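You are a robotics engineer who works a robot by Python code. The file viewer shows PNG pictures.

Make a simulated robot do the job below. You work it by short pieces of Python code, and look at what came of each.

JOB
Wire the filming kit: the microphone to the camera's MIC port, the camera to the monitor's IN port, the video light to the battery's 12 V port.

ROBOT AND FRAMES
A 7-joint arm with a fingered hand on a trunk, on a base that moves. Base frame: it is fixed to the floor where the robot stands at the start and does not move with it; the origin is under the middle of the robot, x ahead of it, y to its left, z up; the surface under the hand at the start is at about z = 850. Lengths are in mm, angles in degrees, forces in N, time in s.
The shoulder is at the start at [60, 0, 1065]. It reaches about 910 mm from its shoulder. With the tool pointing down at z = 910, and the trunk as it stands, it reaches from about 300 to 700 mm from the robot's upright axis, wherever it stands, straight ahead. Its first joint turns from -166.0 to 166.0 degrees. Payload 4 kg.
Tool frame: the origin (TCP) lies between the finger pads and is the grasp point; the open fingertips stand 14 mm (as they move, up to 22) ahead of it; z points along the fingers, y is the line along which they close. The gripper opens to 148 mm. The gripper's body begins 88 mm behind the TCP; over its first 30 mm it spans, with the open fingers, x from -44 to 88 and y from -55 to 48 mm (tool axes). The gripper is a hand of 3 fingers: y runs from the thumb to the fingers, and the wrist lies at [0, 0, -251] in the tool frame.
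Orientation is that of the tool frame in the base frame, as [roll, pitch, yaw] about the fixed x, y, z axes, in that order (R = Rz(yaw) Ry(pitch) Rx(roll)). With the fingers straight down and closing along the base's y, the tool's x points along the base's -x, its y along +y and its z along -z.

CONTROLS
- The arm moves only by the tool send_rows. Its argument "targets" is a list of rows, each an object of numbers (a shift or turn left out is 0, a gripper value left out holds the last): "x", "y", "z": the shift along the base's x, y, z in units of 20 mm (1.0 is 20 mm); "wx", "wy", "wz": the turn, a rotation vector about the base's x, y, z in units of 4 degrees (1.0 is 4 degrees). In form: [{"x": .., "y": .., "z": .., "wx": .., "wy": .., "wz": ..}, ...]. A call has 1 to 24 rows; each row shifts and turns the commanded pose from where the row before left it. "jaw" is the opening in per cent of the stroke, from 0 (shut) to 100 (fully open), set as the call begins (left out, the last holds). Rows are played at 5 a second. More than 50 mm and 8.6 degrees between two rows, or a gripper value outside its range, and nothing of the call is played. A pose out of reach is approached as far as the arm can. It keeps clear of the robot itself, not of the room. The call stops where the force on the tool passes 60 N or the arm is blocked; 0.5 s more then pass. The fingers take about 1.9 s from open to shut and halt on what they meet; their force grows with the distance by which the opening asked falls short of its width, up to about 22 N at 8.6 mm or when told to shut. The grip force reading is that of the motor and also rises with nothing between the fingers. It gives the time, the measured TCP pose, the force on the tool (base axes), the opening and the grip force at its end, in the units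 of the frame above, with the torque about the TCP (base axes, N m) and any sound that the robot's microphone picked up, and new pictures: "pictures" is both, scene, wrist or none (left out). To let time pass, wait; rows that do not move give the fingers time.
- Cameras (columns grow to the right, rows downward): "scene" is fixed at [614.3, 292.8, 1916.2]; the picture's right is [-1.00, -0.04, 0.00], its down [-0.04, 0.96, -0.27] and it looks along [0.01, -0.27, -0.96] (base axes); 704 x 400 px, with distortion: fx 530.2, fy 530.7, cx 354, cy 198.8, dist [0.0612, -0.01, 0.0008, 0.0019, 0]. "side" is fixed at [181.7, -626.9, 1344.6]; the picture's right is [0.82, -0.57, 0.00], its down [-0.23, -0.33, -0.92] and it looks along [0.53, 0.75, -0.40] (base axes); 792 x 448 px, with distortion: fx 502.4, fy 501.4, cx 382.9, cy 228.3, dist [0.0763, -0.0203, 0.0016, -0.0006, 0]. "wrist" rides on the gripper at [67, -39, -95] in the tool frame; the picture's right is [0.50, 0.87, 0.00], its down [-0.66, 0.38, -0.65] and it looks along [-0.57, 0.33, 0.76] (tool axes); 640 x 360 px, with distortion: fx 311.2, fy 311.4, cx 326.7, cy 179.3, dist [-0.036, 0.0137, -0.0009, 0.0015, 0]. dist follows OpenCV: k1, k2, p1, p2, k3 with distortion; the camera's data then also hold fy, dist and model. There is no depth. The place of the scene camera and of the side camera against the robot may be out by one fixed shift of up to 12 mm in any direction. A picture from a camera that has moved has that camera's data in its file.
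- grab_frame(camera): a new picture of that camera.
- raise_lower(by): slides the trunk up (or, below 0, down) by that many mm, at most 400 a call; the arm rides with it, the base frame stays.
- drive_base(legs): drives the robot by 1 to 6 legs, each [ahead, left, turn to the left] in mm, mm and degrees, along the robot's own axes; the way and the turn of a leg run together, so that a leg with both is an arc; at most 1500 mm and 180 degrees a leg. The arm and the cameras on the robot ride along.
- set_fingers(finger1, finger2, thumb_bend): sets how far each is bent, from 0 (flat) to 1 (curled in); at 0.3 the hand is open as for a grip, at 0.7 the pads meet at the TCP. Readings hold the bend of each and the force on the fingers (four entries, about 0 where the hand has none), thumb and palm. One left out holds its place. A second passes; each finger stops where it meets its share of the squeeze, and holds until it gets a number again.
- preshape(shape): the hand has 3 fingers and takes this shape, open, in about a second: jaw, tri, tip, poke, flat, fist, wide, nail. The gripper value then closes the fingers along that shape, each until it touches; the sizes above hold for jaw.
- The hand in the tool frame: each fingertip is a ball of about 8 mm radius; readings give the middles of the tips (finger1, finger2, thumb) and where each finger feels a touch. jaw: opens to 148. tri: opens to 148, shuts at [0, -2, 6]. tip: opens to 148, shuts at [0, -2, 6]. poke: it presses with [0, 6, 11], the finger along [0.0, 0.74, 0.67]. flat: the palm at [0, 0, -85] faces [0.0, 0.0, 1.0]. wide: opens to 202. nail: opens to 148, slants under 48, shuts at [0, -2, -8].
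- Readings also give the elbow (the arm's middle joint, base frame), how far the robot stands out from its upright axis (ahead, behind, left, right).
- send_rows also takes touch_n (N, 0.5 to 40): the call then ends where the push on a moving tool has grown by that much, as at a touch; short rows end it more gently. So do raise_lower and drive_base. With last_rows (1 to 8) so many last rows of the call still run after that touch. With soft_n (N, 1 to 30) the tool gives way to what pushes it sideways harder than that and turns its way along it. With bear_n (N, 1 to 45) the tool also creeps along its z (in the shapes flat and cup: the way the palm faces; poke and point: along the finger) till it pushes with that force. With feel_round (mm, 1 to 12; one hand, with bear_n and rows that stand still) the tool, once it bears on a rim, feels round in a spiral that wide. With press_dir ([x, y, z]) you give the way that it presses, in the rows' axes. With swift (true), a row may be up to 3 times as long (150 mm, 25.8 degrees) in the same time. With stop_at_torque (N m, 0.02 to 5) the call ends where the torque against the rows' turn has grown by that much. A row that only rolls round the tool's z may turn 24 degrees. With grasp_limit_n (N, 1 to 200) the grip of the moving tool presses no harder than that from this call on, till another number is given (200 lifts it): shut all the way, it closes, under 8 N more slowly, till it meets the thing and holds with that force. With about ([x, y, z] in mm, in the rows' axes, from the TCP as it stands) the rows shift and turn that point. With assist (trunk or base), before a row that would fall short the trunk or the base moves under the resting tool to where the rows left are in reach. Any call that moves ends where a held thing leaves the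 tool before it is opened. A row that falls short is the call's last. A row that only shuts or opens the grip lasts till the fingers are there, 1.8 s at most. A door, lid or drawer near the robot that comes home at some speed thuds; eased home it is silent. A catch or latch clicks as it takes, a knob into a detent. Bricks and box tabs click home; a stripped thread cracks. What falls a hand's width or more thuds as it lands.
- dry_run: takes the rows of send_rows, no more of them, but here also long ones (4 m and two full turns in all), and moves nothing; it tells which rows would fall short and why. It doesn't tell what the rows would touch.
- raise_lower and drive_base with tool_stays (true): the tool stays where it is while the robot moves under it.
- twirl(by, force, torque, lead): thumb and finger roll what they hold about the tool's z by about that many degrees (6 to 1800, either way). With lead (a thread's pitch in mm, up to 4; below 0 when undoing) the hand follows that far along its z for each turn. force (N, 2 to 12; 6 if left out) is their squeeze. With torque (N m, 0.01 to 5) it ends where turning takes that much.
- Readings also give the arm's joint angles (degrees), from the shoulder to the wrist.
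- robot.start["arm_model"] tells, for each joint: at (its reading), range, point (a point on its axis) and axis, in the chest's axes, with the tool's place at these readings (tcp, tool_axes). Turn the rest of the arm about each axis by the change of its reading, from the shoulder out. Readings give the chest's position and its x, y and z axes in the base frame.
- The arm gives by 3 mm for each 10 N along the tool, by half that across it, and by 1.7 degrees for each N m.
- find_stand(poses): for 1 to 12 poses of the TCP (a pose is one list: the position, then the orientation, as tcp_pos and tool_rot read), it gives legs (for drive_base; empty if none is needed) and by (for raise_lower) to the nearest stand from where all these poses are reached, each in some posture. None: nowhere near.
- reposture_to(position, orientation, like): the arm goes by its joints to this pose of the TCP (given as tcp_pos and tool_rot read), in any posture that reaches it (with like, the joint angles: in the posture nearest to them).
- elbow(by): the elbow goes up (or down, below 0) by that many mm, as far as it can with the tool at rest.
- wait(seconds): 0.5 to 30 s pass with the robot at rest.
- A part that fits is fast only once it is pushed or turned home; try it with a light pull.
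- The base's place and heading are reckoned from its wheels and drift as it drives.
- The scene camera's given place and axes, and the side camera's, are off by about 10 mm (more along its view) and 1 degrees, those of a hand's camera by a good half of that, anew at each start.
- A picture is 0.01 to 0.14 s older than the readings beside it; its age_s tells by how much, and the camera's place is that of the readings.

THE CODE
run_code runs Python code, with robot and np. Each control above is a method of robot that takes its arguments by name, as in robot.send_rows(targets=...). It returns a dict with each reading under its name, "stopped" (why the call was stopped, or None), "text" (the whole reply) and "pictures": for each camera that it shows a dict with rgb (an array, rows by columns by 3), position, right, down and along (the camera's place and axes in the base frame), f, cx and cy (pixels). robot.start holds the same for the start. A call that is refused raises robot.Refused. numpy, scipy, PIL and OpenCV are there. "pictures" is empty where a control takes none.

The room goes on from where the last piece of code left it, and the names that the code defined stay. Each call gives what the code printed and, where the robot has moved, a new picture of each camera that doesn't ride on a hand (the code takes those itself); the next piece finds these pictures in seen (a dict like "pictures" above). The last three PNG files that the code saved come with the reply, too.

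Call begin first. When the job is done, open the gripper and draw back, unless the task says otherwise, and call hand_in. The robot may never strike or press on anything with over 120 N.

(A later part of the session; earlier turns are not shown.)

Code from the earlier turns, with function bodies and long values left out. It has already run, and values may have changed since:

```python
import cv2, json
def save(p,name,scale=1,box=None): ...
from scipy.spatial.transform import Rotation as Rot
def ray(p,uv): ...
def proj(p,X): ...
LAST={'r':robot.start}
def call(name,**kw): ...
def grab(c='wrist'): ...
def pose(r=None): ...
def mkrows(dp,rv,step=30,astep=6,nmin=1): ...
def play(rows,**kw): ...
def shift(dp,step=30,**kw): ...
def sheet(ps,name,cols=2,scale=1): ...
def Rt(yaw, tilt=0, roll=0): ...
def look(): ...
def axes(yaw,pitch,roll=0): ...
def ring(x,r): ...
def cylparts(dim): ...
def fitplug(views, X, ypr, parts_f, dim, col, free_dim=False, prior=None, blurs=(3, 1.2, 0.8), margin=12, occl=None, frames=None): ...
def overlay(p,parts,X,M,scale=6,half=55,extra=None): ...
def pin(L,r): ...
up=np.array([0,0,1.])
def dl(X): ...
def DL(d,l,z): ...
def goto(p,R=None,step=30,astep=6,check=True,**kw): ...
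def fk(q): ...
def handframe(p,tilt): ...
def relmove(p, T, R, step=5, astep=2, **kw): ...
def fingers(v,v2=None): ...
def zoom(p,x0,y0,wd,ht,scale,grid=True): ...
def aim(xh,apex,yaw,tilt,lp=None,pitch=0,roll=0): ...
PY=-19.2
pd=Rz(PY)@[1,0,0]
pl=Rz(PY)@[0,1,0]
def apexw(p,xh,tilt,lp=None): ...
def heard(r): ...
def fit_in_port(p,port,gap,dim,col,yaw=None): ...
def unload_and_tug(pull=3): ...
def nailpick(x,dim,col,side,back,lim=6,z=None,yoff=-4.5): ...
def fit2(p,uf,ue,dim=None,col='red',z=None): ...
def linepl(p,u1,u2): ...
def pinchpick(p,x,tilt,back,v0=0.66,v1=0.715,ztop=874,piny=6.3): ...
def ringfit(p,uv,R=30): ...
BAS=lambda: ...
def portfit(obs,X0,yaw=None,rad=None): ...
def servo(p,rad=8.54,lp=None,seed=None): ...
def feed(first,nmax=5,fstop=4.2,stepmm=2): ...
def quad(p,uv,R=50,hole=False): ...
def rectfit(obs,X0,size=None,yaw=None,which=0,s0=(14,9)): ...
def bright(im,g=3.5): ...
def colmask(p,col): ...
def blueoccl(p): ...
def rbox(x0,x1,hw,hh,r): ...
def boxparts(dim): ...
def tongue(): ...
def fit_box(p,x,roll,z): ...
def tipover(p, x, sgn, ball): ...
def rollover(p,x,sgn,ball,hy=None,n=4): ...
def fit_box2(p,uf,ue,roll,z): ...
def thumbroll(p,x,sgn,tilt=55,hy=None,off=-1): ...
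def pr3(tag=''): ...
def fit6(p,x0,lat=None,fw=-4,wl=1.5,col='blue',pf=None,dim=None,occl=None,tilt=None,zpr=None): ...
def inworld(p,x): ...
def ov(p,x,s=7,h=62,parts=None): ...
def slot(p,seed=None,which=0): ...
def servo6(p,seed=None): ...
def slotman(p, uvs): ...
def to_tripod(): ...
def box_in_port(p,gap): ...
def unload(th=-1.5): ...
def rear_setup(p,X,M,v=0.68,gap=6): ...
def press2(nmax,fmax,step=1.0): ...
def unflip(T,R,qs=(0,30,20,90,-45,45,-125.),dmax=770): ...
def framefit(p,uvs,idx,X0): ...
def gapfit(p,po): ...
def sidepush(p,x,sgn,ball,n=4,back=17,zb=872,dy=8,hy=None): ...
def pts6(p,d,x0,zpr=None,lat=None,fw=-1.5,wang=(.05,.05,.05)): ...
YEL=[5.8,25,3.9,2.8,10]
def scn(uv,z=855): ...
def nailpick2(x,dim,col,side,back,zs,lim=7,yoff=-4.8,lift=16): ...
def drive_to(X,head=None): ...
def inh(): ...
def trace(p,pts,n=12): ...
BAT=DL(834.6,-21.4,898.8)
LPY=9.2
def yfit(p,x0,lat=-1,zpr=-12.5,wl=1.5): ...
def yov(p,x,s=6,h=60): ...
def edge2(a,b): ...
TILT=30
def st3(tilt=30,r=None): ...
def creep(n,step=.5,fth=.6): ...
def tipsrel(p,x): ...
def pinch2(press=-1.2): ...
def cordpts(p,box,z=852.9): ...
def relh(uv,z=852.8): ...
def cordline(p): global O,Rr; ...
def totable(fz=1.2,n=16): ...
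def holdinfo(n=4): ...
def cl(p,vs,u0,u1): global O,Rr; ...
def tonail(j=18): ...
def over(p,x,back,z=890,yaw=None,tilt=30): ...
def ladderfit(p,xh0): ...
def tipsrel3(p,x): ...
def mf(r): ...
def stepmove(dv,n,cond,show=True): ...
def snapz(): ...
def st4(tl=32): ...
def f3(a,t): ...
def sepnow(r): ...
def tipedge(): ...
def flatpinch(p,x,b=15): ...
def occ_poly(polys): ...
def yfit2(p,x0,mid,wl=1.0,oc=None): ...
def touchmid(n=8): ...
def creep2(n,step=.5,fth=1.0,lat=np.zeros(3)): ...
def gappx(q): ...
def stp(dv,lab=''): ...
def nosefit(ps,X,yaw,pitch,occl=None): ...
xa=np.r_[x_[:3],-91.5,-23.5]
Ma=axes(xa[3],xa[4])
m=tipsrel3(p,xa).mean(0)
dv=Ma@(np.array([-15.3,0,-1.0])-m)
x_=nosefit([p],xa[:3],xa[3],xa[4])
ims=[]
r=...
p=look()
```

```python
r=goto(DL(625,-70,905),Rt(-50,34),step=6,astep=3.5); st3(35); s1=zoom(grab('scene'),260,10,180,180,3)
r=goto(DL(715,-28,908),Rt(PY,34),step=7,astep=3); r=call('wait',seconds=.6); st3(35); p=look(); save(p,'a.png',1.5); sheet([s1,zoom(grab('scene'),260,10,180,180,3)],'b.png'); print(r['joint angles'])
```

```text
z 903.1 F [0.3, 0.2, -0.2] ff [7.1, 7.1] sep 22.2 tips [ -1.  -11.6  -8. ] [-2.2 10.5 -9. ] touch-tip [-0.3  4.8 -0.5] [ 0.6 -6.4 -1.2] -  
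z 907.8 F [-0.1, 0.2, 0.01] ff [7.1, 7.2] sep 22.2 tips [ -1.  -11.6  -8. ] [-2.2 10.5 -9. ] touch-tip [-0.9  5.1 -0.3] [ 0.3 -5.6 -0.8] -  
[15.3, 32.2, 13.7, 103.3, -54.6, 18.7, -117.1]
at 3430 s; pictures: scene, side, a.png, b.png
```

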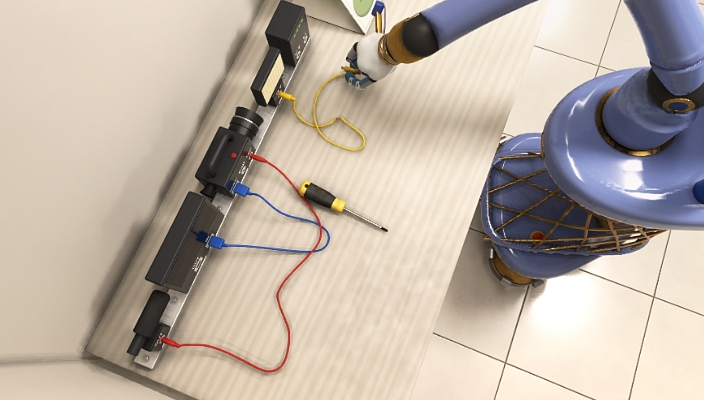

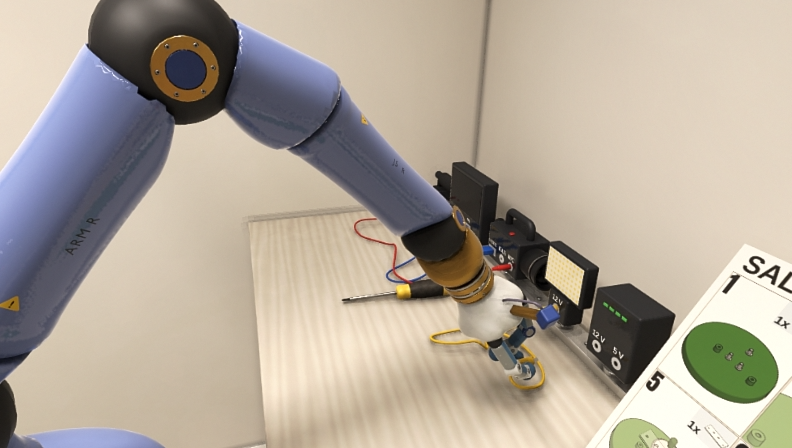

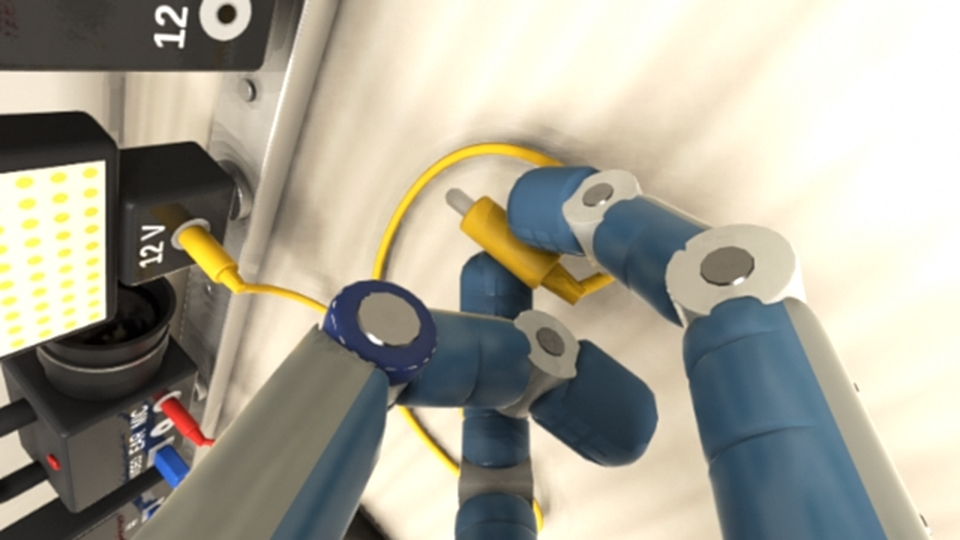

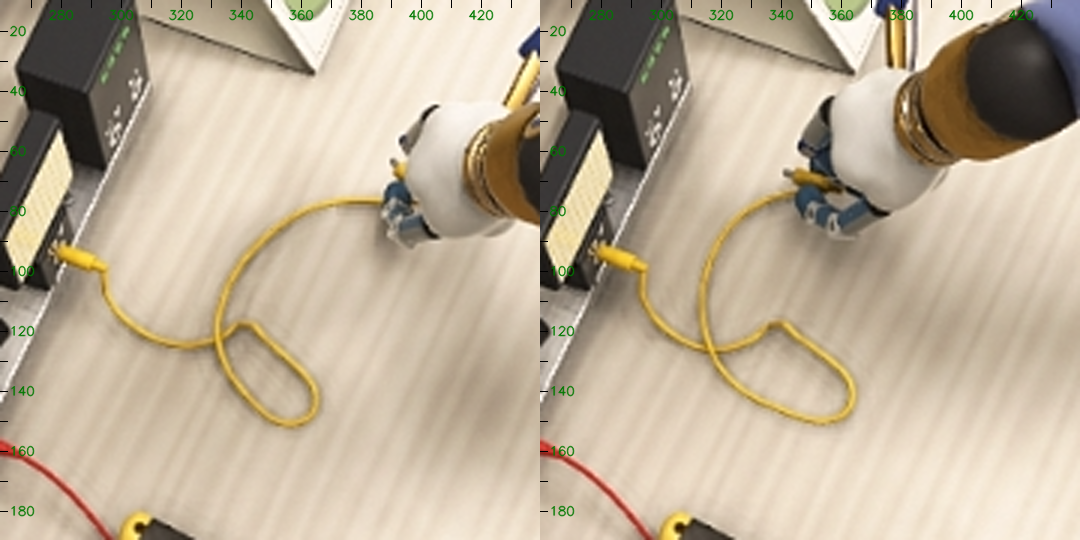

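```python
tt=touchmid(); MID=tt.mean(0); print(tt.round(1),MID); ps=[look() for i in range(3)]
OCC=occ_poly([[(385,170),(385,200),(420,200),(420,100),(360,100),(362,140),(378,168)]])
xs=np.array([yfit2(q,np.array([14,0,-10,0,-4.]),MID,.5) for q in ps]); print(xs.round(1)); xh=xs.mean(0); ima=yov(ps[-1],xh,5)
PORT=BAT.copy(); print(dl(PORT)); T,R=aim(xh,PORT-30*pd,PY,TILT,lp=LPY); print(dl(T),Rot.from_matrix(R).as_euler('xyz',degrees=True))
r=goto(T,R,step=6,astep=2); r=call('wait',seconds=.6); st3(35); p=look(); save(p,'a.png',2); save(ima,'b.png')
```

```text
[[-2.  -7.  -8.2]
 [-2.5  5.3 -9.6]] [-2.3 -0.9 -8.9]
[[ 13.1   0.8 -11.5   6.3  -5.3   0. ]
 [ 13.    1.8 -13.2   9.8 -11.1   0. ]
 [ 13.1   1.4 -12.5   7.8  -7.9   0. ]]
[834.6 -21.4 898.8]
[780.7 -21.2 909.2] [-142.     1.1 -117.1]
z 909.8 F [0.24, 0.2, -0.25] ff [7.3, 7.1] sep 22.2 tips [ -1.  -11.6  -8. ] [-2.2 10.5 -9. ] touch-tip [-0.9  4.2 -0.3] [ 0.8 -5.3 -0.6] -
at 3436 s; pictures: scene, side, a.png, b.png
```

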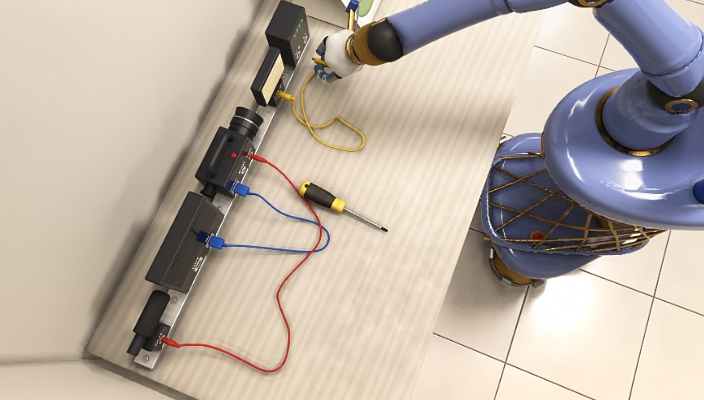

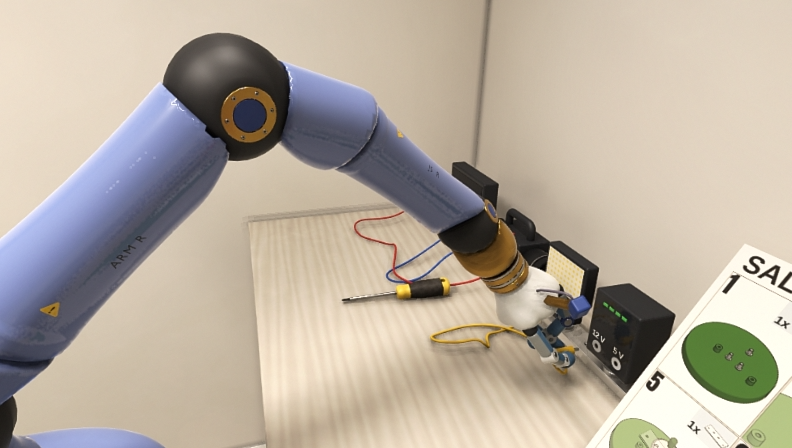

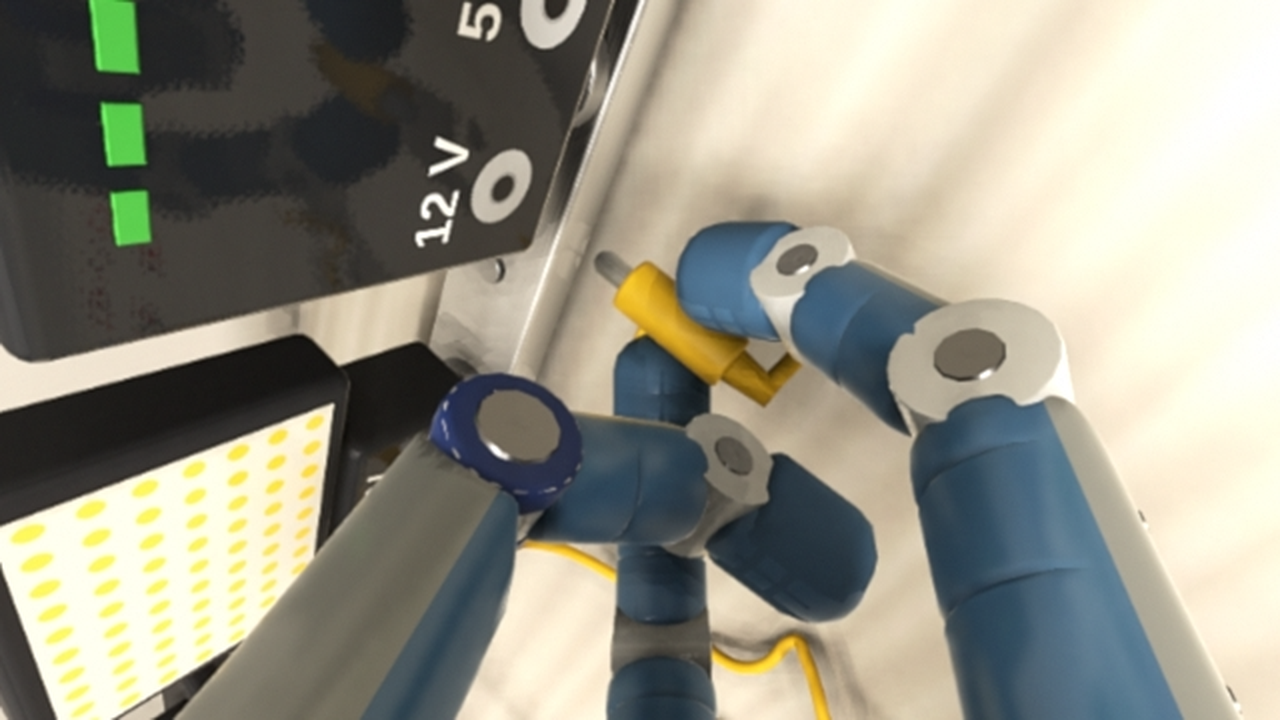

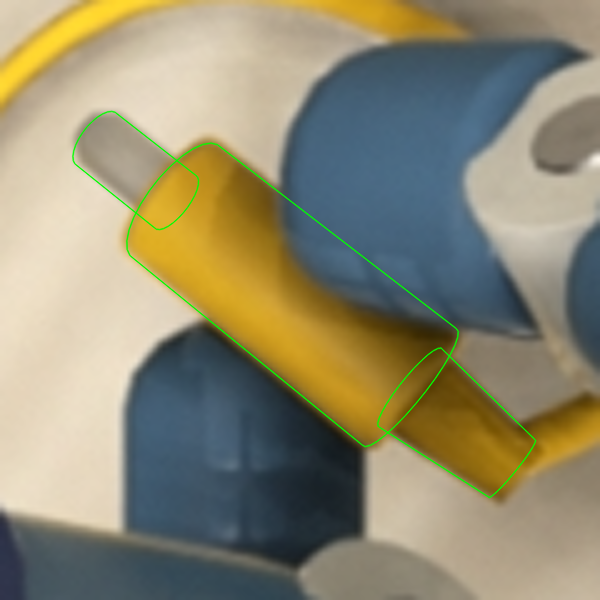

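```python
def yfit3(p,x0,mid,yaw,pitch,wl=.7,wa=.25):
    O,Rr=handframe(p,TILT)
    def prior(x):
        a=axes(x[3],x[4])[:,0]; d_=mid-x[:3]; off=d_-(d_@a)*a
        return np.r_[off*wl,(x[3]-yaw)*wa,(x[4]-pitch)*wa]
    x,_=fitplug([p],x0[:3],x0[3:5],cylparts,YEL,'yellow',prior=prior,blurs=(2,1,.8),occl=OCC,frames=[(O,Rr)]); return np.r_[x,0]
OCC=occ_poly([[(385,170),(385,205),(420,205),(420,100),(360,100),(362,140),(378,168)],[(305,160),(322,160),(326,172),(305,175)]])
ps=[look() for i in range(4)]; xs=np.array([yfit3(q,np.array([13.1,.6,-11.2,5,-5]),MID,3.5,-5.5) for q in ps]); print(xs.round(1)); xh=xs.mean(0); p=ps[-1]; ima=yov(p,xh,5)
pos=[servo(q,8.83,LPY,seed=(250.5,93))[0] for q in ps[:2]]; po=np.mean(pos,0); print(dl(po))
T,R=aim(xh,po-8*pd,PY,TILT,lp=LPY); print(Rot.from_matrix(R).as_euler('xyz',degrees=True)); r=relmove(p,T,R,step=3,astep=1.5,touch_n=3); r=call('wait',seconds=.8); st3(35); print(r['finger forces'])
p=look(); po,A=servo(p,8.83,LPY,seed=proj(p,po)[0]); print(dl(po)); X,M,e=inworld(p,xh); print(e)
sheet([ima,overlay(p,cylparts(YEL)+pin(LPY,2.75),X,M,4,75,extra=[po])],'a.png')
S=[grab('side') for i in range(6)]; s=dict(S[0]); s['rgb']=np.mean([q['rgb'] for q in S],0).astype(np.uint8); save(zoom(s,565,325,50,40,18),'b.png')
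```

```text
[[ 13.2   0.6 -11.1   6.   -4.6   0. ]
 [ 13.2   0.8 -11.5   6.2  -5.2   0. ]
 [ 13.2   0.9 -11.6   6.6  -5.4   0. ]
 [ 13.2   0.8 -11.5   6.2  -5.1   0. ]]
port [ 780.3 -299.6  898.3  -18.9    8.8] 0.25 port-apex [30.7  1.6 -0.6]
port [ 780.3 -299.6  898.3  -18.9    8.8] 0.25 port-apex [30.7  1.6 -0.6]
[835.5 -22.  898.3]
[-145.     0.6 -115.4]
z 909.6 F [0.04, -0.38, -0.24] ff [7.2, 7.1] sep 22.2 tips [ -1.  -11.6  -8. ] [-2.2 10.5 -9. ] touch-tip [-0.9  5.  -0.4] [ 0.6 -6.  -0.5] -  
[7.2, 7.1, 0.1, 0.1, 0.0, 0.0]
port [ 780.2 -299.1  897.1  -18.7    8.8] 0.3 port-apex [ 8.1 -0.2 -1.7]
[835.3 -21.5 897.1]
[-19.3   0.    0.2]
at 3439 s; pictures: scene, side, a.png, b.png
```

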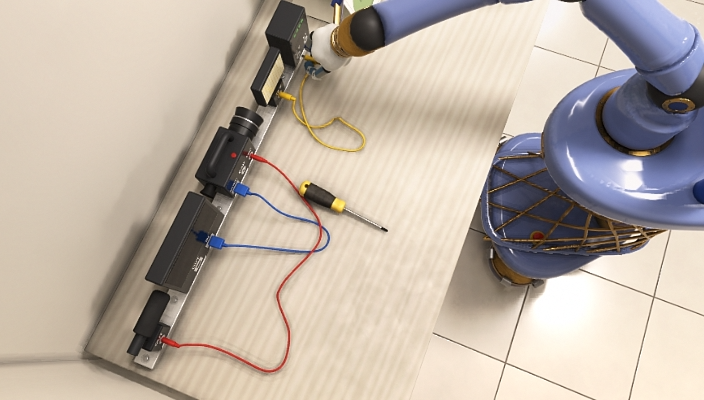

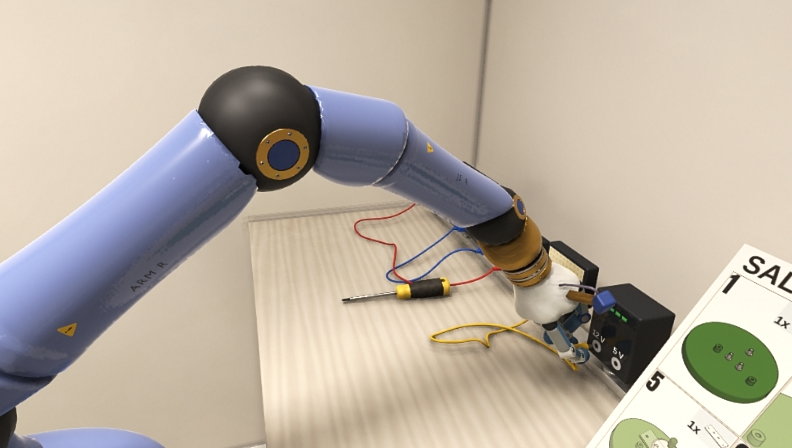

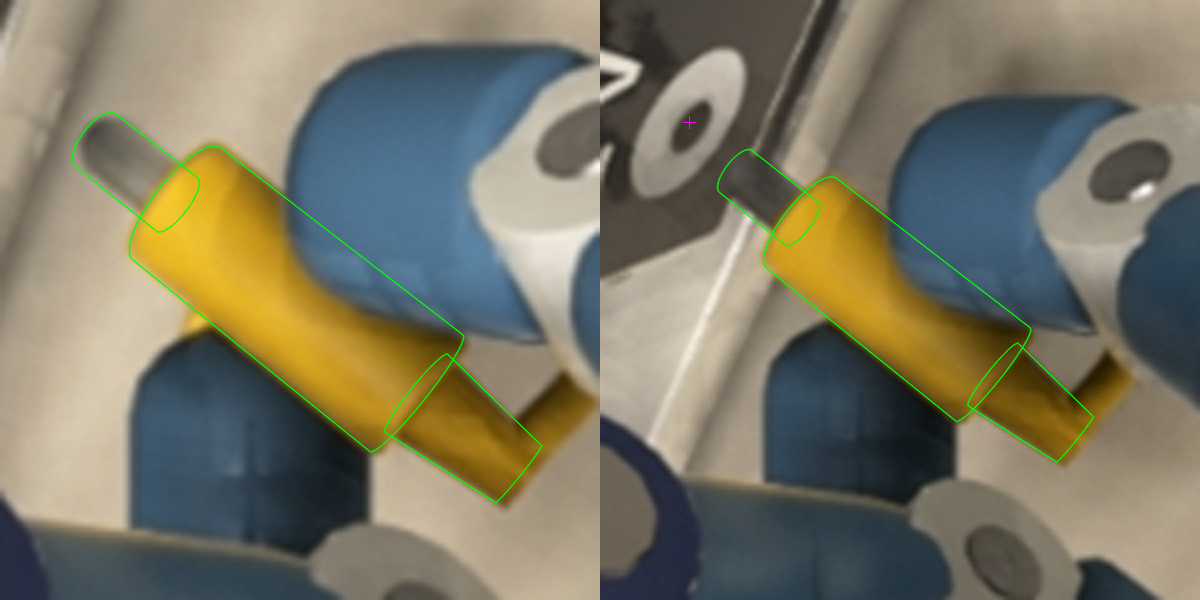

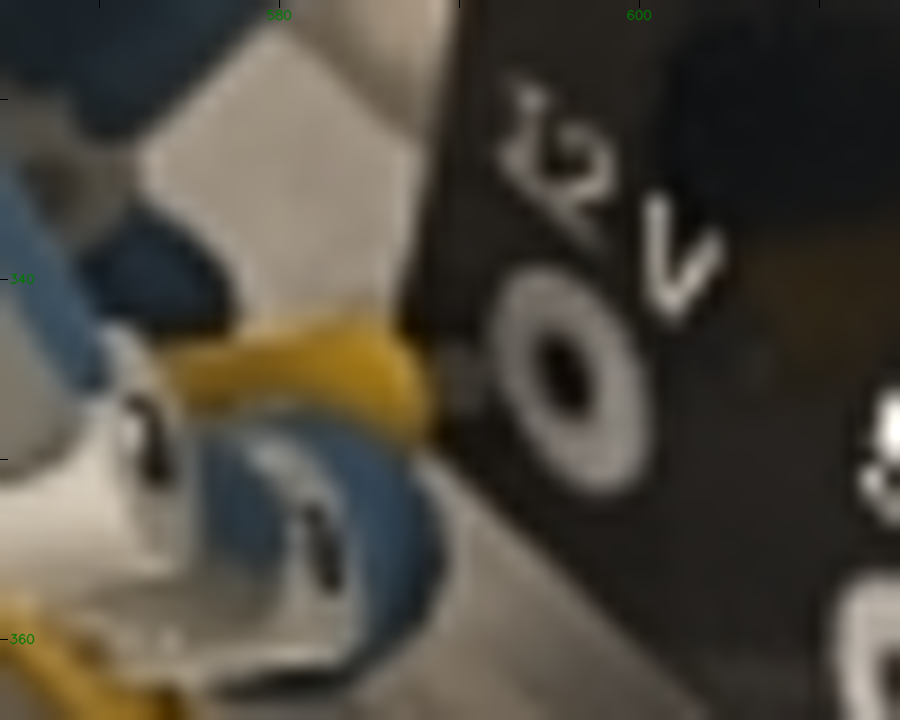

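```python
ring_uv=proj(p,po)[0]; o,dv=ray(p,ring_uv); Ap=apexw(p,xh,TILT,LPY); ims=[]
g=s['rgb'][338:354,590:603].mean(2); w_=np.clip(g-60,0,None); w_[:1]=0; yy,xx=np.indices(g.shape); rc=np.array([596.2,345.6]); print((w_*xx).sum()/w_.sum()+590,(w_*yy).sum()/w_.sum()+338)
for k in (-2.5,0,2.5):
    Q=po+dv/np.linalg.norm(dv)*k; print(k,dl(Q),((Q-Ap)@BAS()).round(1)); off=rc-proj(s,Q)[0]; im=zoom(s,574,333,30,24,16,False)
    for pt in cylparts(YEL)[:1]+pin(LPY,2.75):
        u=(proj(s,pt@M.T+X)+off-[574,333]+.5)*16-.5; cv2.polylines(im,[np.round(cv2.convexHull(u.astype(np.float32))).astype(np.int32)],True,(0,255,0),1,cv2.LINE_AA)
    u=(proj(s,ring(0,8.8)@axes(PY,0).T+Q)+off-[574,333]+.5)*16-.5; cv2.polylines(im,[np.round(u).astype(np.int32)],True,(255,0,255),1,cv2.LINE_AA)
    ims.append(im)
sheet(ims,'a.png',3)
```

```text
596.9427480916031 345.83196062675773
-2.5 [834.2 -22.7 899.1] [ 7.  -1.4  0.2]
0 [835.3 -21.5 897.1] [ 8.1 -0.2 -1.7]
2.5 [836.4 -20.3 895.2] [ 9.2  0.9 -3.7]
at 3439 s; pictures: a.png
```

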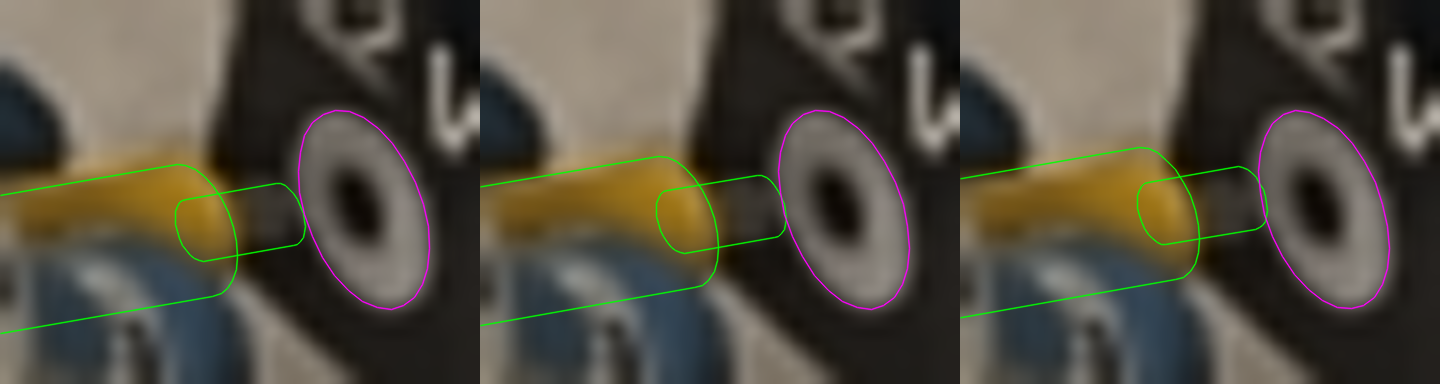

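```python
Q=po+dv/np.linalg.norm(dv)*.4; PORT=Q.copy(); BAT=Q.copy()
T,R=aim(xh,Q-6.5*pd,PY,TILT,lp=LPY); r=relmove(p,T,R,step=1.2); r=call('wait',seconds=.6); p=look(); po,A=servo(p,8.85,LPY,seed=proj(p,Q)[0])
e_=(po-A)@BAS(); r=shift(BAS()@np.array([e_[0]-3,e_[1]*.7,e_[2]*.7]),step=1.2); r=call('wait',seconds=.5); st3(35)
def creep2(n,step=.5,fth=1.0,lat=np.zeros(3)):
    for i in range(n):
        r=call('send_rows',targets=mkrows(step*pd+lat,[0,0,0],.7)+[{}]*3); heard(r)
        F=mf(r)@BAS(); ff=np.array(r['finger forces']); ims.append(zoom(grab(),265,95,80,70,4.4,False))
        print(i,'tcp',((np.array(r['tcp_pos'])-PORT)@BAS()).round(1),'F',F.round(1),'ff',ff[[0,1,4]],r['bend'][:2])
        if F[0]<-fth or r['stopped'] or min(ff[:2])<1.5 or ff[4]>.6: break
    return look()
ims=[zoom(grab(),265,95,80,70,4.4,False)]; p=creep2(10,.7,1.1); sheet(ims,'a.png',4)
```

```text
port [ 780.4 -299.9  897.1  -18.6    8.9] 0.36 port-apex [6.2 0.2 0.8]
z 907.6 F [-0.12, 0.01, -0.64] ff [7.2, 7.1] sep 22.2 tips [ -1.  -11.6  -8. ] [-2.2 10.5 -9. ] touch-tip [ 0.3  4.8 -0.4] [ 0.4 -5.9 -0.6] -  
0 tcp [-26.5   1.7  10.9] F [ 0.2 -0.   0.3] ff [7.2 7.1 0. ] [0.67, 0.67]
1 tcp [-26.5   1.7  10.9] F [-0.3 -0.  -0.2] ff [7.2 7.  0. ] [0.67, 0.67]
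2 tcp [-25.1   2.4  11.1] F [ 0.3 -0.1 -0.1] ff [7.2 7.2 0. ] [0.67, 0.67]
3 tcp [-23.9   2.2  11.6] F [-0.3 -0.3 -0.4] ff [7.  7.2 0. ] [0.67, 0.67]
4 tcp [-23.9   2.3  11.3] F [-0.   0.1  0.2] ff [7.1 7.1 0.1] [0.67, 0.67]
5 tcp [-22.2   2.1  11.8] F [-1.3 -0.1  0.2] ff [7.2 7.1 0. ] [0.67, 0.67]
at 3449 s; pictures: scene, side, a.png
```

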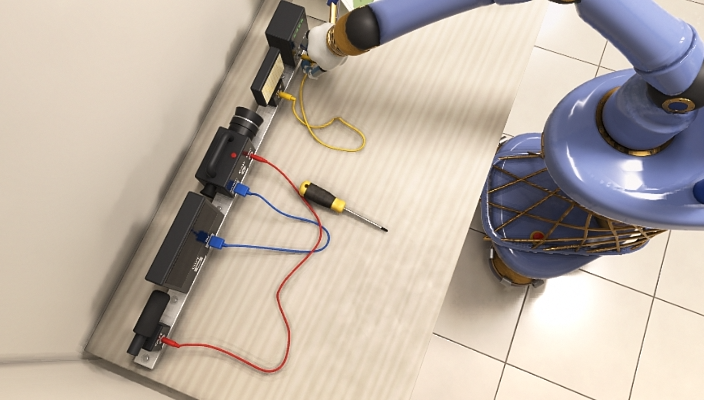

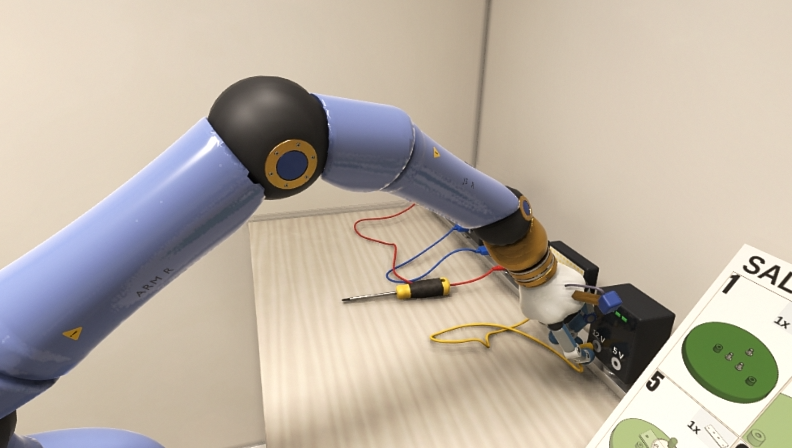

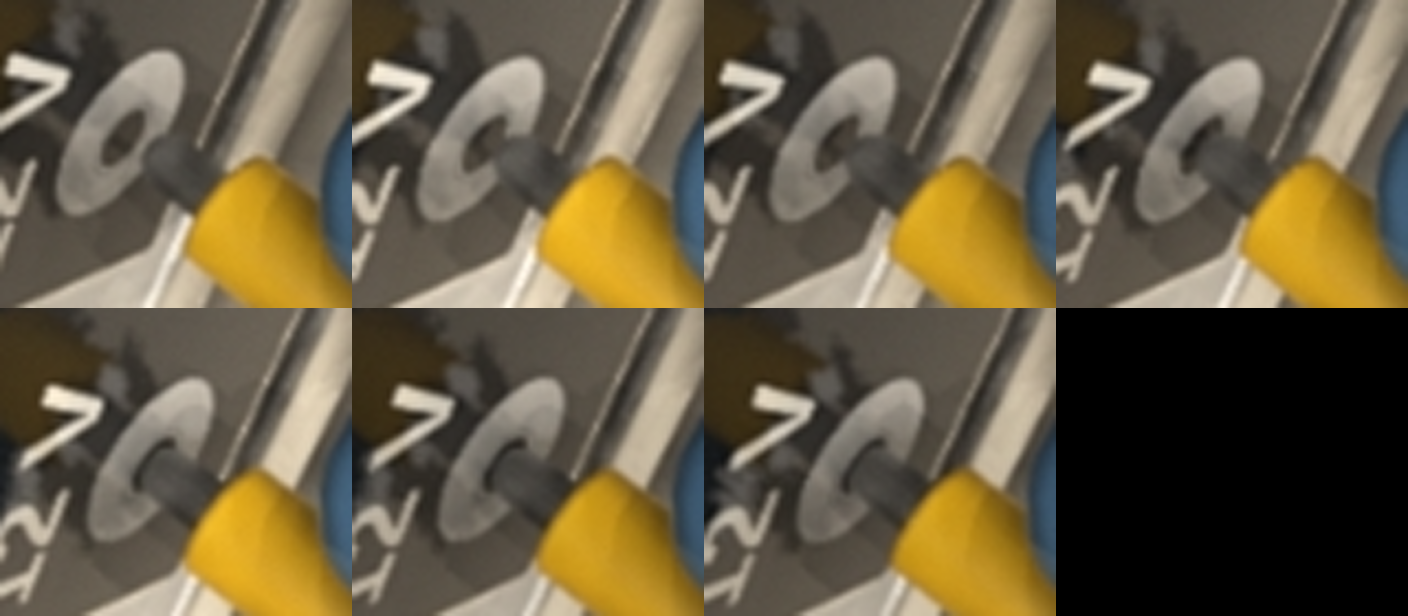

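```python
ims=[]
for i in range(12):
    F=mf(LAST['r'])@BAS(); c_=np.clip(F[1]*.2,-.3,.3)*pl*(abs(F[1])>.6)+np.clip(F[2]*.2,-.3,.3)*up*(abs(F[2])>.6)
    r=call('send_rows',targets=mkrows(.7*pd+c_,[0,0,0],.8)+[{}]*3); heard(r); F=mf(r)@BAS(); print(i,((np.array(r['tcp_pos'])-PORT)@BAS()).round(1),'F',F.round(1),'thumb',r['finger forces'][4:],end=' '); st3(35)
    ims.append(zoom(grab(),270,95,100,88,3.5,False))
    if F[0]<-5.8 or r['finger forces'][4]>.6 or min(r['finger forces'][:2])<5: break
sheet(ims,'a.png',4); save(look(),'b.png',1.5)
```

```text
0 [-22.2   2.1  11.7] F [-0.9 -0.3 -0.3] thumb [0.0, 0.0] z 908.5 F [-0.93, 0.02, -0.27] ff [7.1, 6.9] sep 21.4 tips [ -1.  -11.6  -8. ] [-2.4  9.7 -9. ] touch-tip [-0.6  4.4 -0.2] [ 0.  -4.2 -0.7] -  
1 [-21.5   2.4  12.3] F [-2.1 -0.4  0.5] thumb [0.0, 0.0] z 909.1 F [-2.16, 0.31, 0.46] ff [7.4, 7.0] sep 22.2 tips [ -0.5 -12.2  -8.7] [-3.6  9.8 -9.2] touch-tip [-1.3  5.   0.2] [ 1.6 -5.3 -1.2] -  
2 [-21.    4.2  11.6] F [-3.2 -0.1 -0.2] thumb [0.0, 0.0] z 908.4 F [-3.02, 0.93, -0.18] ff [7.3, 7.3] sep 22.2 tips [ -0.5 -12.2  -8.7] [-3.6  9.8 -9.2] touch-tip [-2.2  5.6 -0.2] [ 1.1 -4.6 -1.2] -  
3 [-20.4   4.2  11.3] F [-2.5 -0.3  0.1] thumb [0.0, 0.1] z 908.1 F [-2.47, 0.57, 0.11] ff [7.4, 7.2] sep 22.2 tips [ -0.5 -12.2  -8.7] [-3.6  9.8 -9.2] touch-tip [-1.8  5.4 -0.7] [ 1.2 -5.3 -1. ] -  
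4 [-20.4   4.2  11.3] F [-2.9 -0.1 -0.1] thumb [0.0, 0.0] z 908.1 F [-2.75, 0.9, -0.11] ff [7.4, 7.2] sep 22.2 tips [ -0.5 -12.2  -8.7] [-3.6  9.8 -9.2] touch-tip [-1.8  4.7 -0.6] [ 0.9 -5.  -0.8] -  
5 [-18.5   2.   12.1] F [-3.8  0.1  0. ] thumb [0.0, 0.1] z 908.9 F [-3.52, 1.33, 0.0] ff [7.4, 7.4] sep 22.4 tips [ -1.9 -11.7 -10.1] [-4.7 10.5 -9.9] touch-tip [-0.   4.4  1.6] [ 1.4 -5.9 -0. ] -  
6 [-19.2   4.2  11.8] F [-4.2 -0.4  0.1] thumb [0.0, 0.1] z 908.6 F [-4.13, 1.01, 0.08] ff [7.6, 7.2] sep 22.4 tips [ -1.9 -11.7 -10.1] [-4.7 10.5 -9.9] touch-tip [-0.6  5.4  0.7] [ 2.  -5.3 -0.8] -  
7 [-18.6   4.   11.4] F [-4.9  0.1  0.2] thumb [0.0, 0.0] z 908.2 F [-4.58, 1.68, 0.16] ff [7.6, 7.6] sep 23.0 tips [ -1.7 -12.3 -10.1] [-4.7 10.5 -9.9] touch-tip [-1.3  4.7  0.6] [ 2.2 -5.7 -1.3] -  
8 [-18.3   2.5  11. ] F [-5.3  0.1  0.2] thumb [0.0, 0.0] z 907.8 F [-4.96, 1.79, 0.15] ff [7.4, 7.6] sep 22.7 tips [ -1.9 -12.   -9.9] [-4.7 10.5 -9.9] touch-tip [-1.1  4.7  0.6] [ 1.6 -5.2 -1.1] -  
9 [-17.9   2.3  10.8] F [-5.5  0.1 -0.2] thumb [0.1, 0.1] z 907.6 F [-5.16, 1.89, -0.17] ff [7.5, 7.7] sep 22.7 tips [ -1.9 -12.   -9.9] [ -4.6  10.5 -10.5] touch-tip [-1.8  4.8  0.6] [ 1.4 -6.1 -0. ] -  
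10 [-16.8   2.1  11.6] F [-6.7 -0.   0.4] thumb [0.0, 0.1] z 908.4 F [-6.29, 2.16, 0.41] ff [7.6, 7.7] sep 23.6 tips [ -2.7 -13.   -9.9] [ -4.6  10.5 -10.5] touch-tip [-0.8  5.5  0.4] [ 0.5 -5.3 -1.4] -
at 3459 s; pictures: scene, side, a.png, b.png
```

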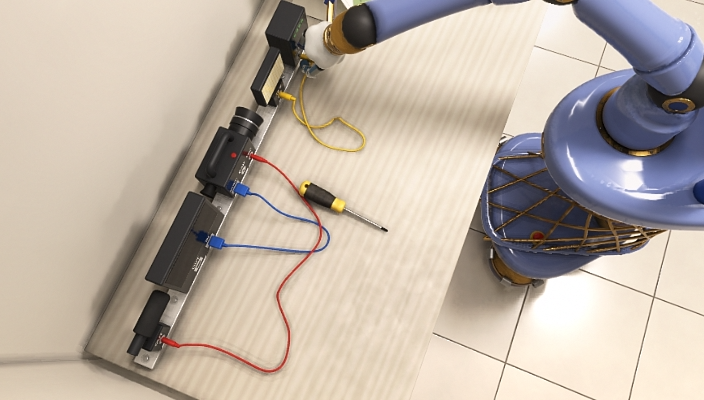

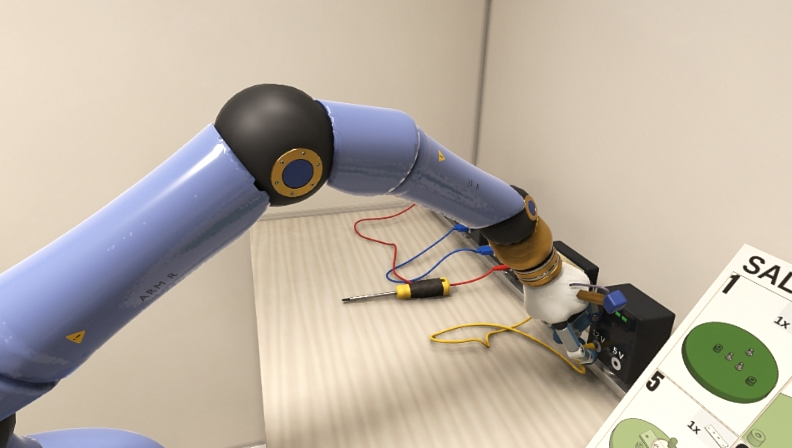

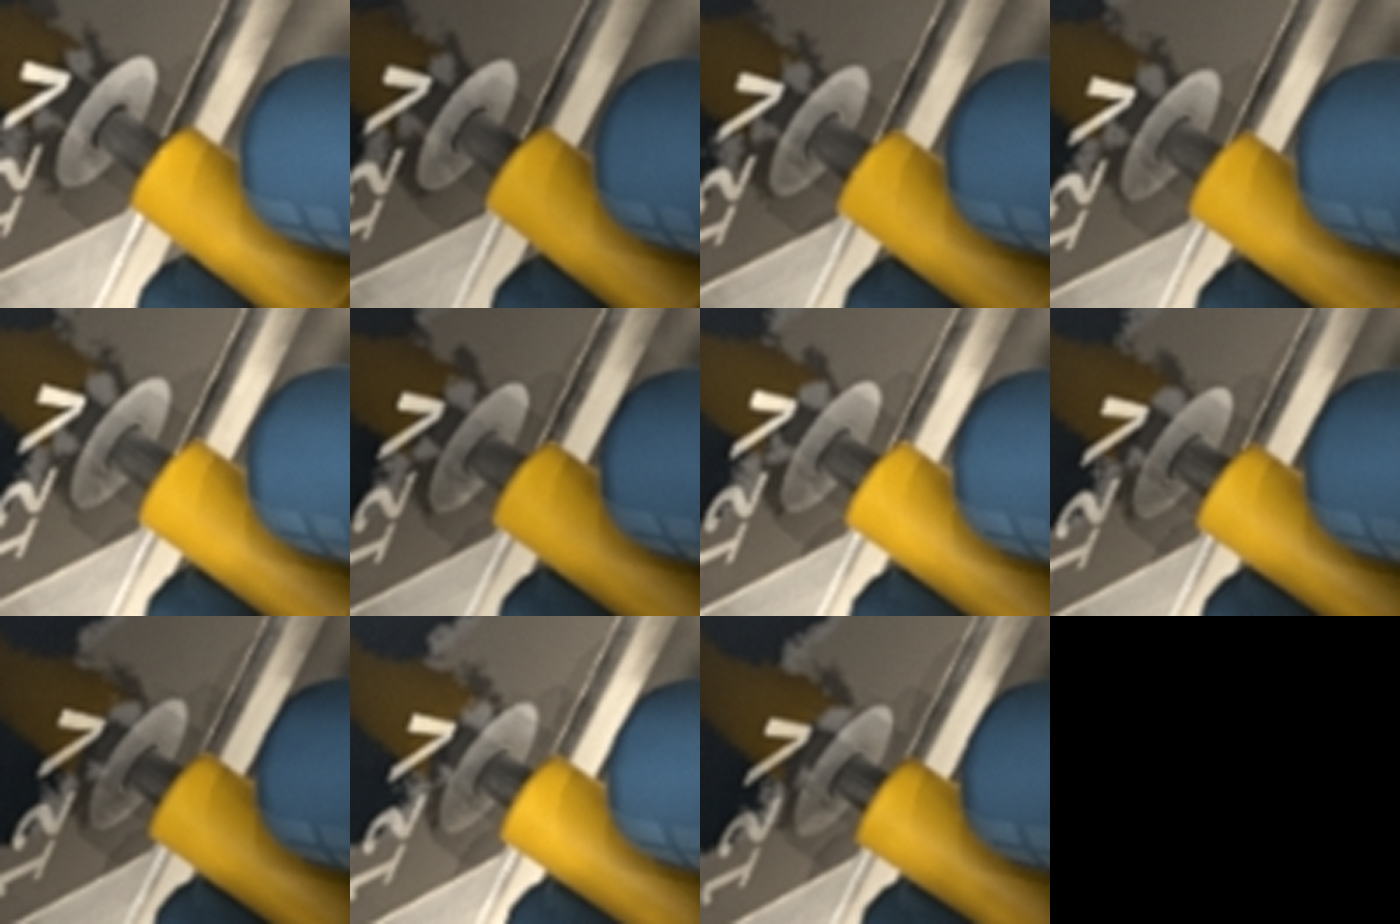

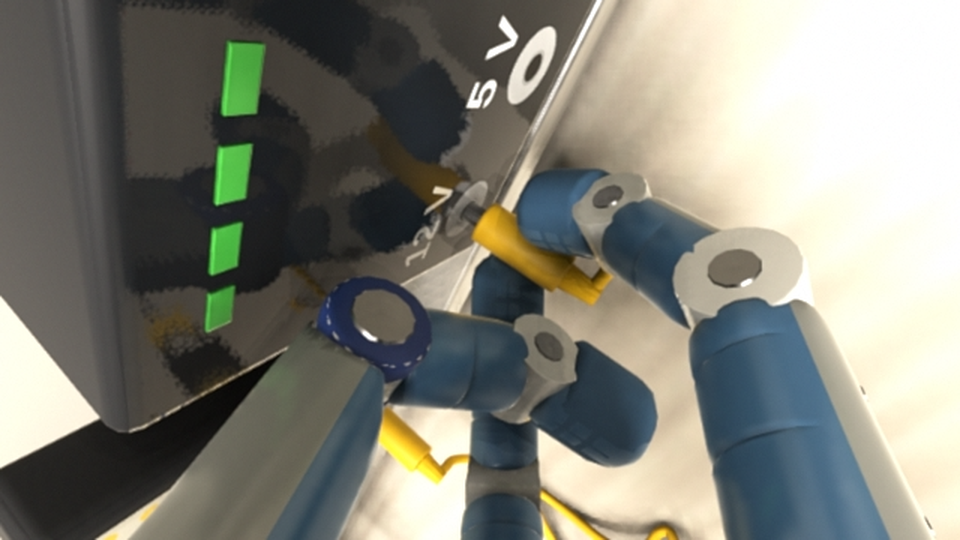

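```python
for i in range(10):
    F=mf(LAST['r'])@BAS(); c_=np.clip(F[1]*.25,-.3,.3)*pl*(abs(F[1])>.6)+np.clip(F[2]*.25,-.3,.3)*up*(abs(F[2])>.6)
    r=call('send_rows',targets=mkrows(-.7*pd+c_,[0,0,0],.8)+[{}]*3); F=mf(r)@BAS()
    if F[0]>-1.2: break
print(i,F); r=fingers(0.62); heard(r); r=call('wait',seconds=1); heard(r); st3(35); p=look(); xp=fit_in_port(p,PORT,5.5,YEL,'yellow'); save(overlay(p,cylparts(YEL),xp[:3],axes(*xp[3:5]),4,90),'a.png')
```

```text
5 [-0.  -0.3 -0.2]
z 907.6 F [0.17, -0.07, 0.06] ff [0.1, 0.0] sep 40.1 tips [ -5.4 -20.1 -11.7] [ -6.5  20.  -12. ]  
front rel. port [-6.7 -0.1  0.9] yaw,pitch [-15.1  -2.5]
at 3467 s; pictures: scene, side, a.png
```

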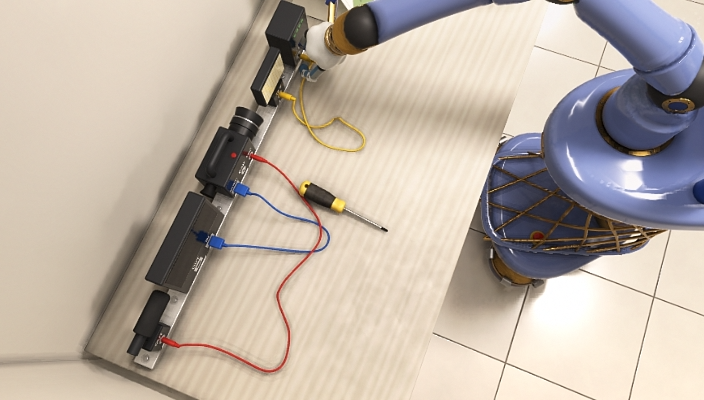

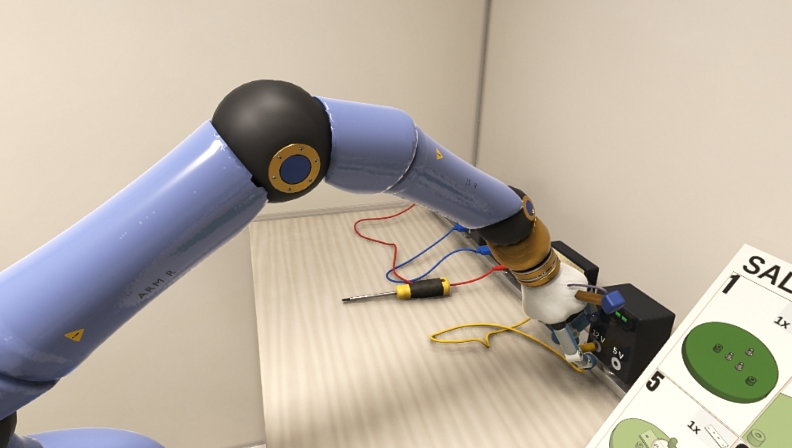

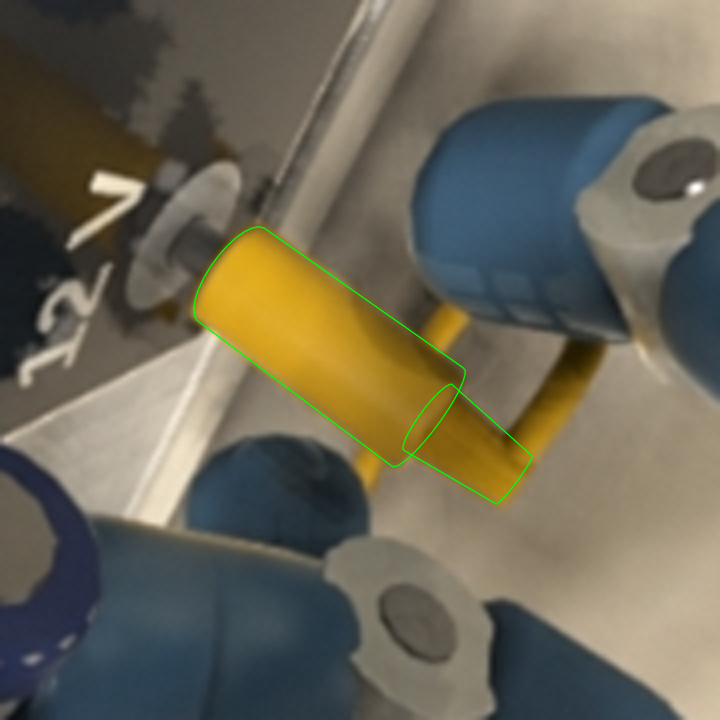

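```python
r=play(mkrows(-3*pd+[0,0,5],[0,0,0],2)+mkrows(-10*pd+[0,0,22],[0,0,0],4),touch_n=3); st3(35)
r=play(mkrows(-25*pd+[0,0,5],[0,0,0],6)); r=call('wait',seconds=.5); p1=look()
r=goto(DL(715,-10,950),Rt(PY,35),step=12,astep=4); r=call('wait',seconds=.5); save(p1,'a.png',1.5)
S=[grab('side') for i in range(3)]; s=dict(S[0]); s['rgb']=np.mean([q['rgb'] for q in S],0).astype(np.uint8); save(zoom(s,520,290,120,100,8),'b.png'); save(zoom(grab('scene'),270,30,90,90,9),'c.png')
```

```text
z 935.2 F [0.3, -1.2, 0.2] ff [0.0, 0.0] sep 40.1 tips [ -5.4 -20.1 -11.7] [ -6.5  20.  -12. ]
at 3473 s; pictures: scene, side, a.png, b.png, c.png
```

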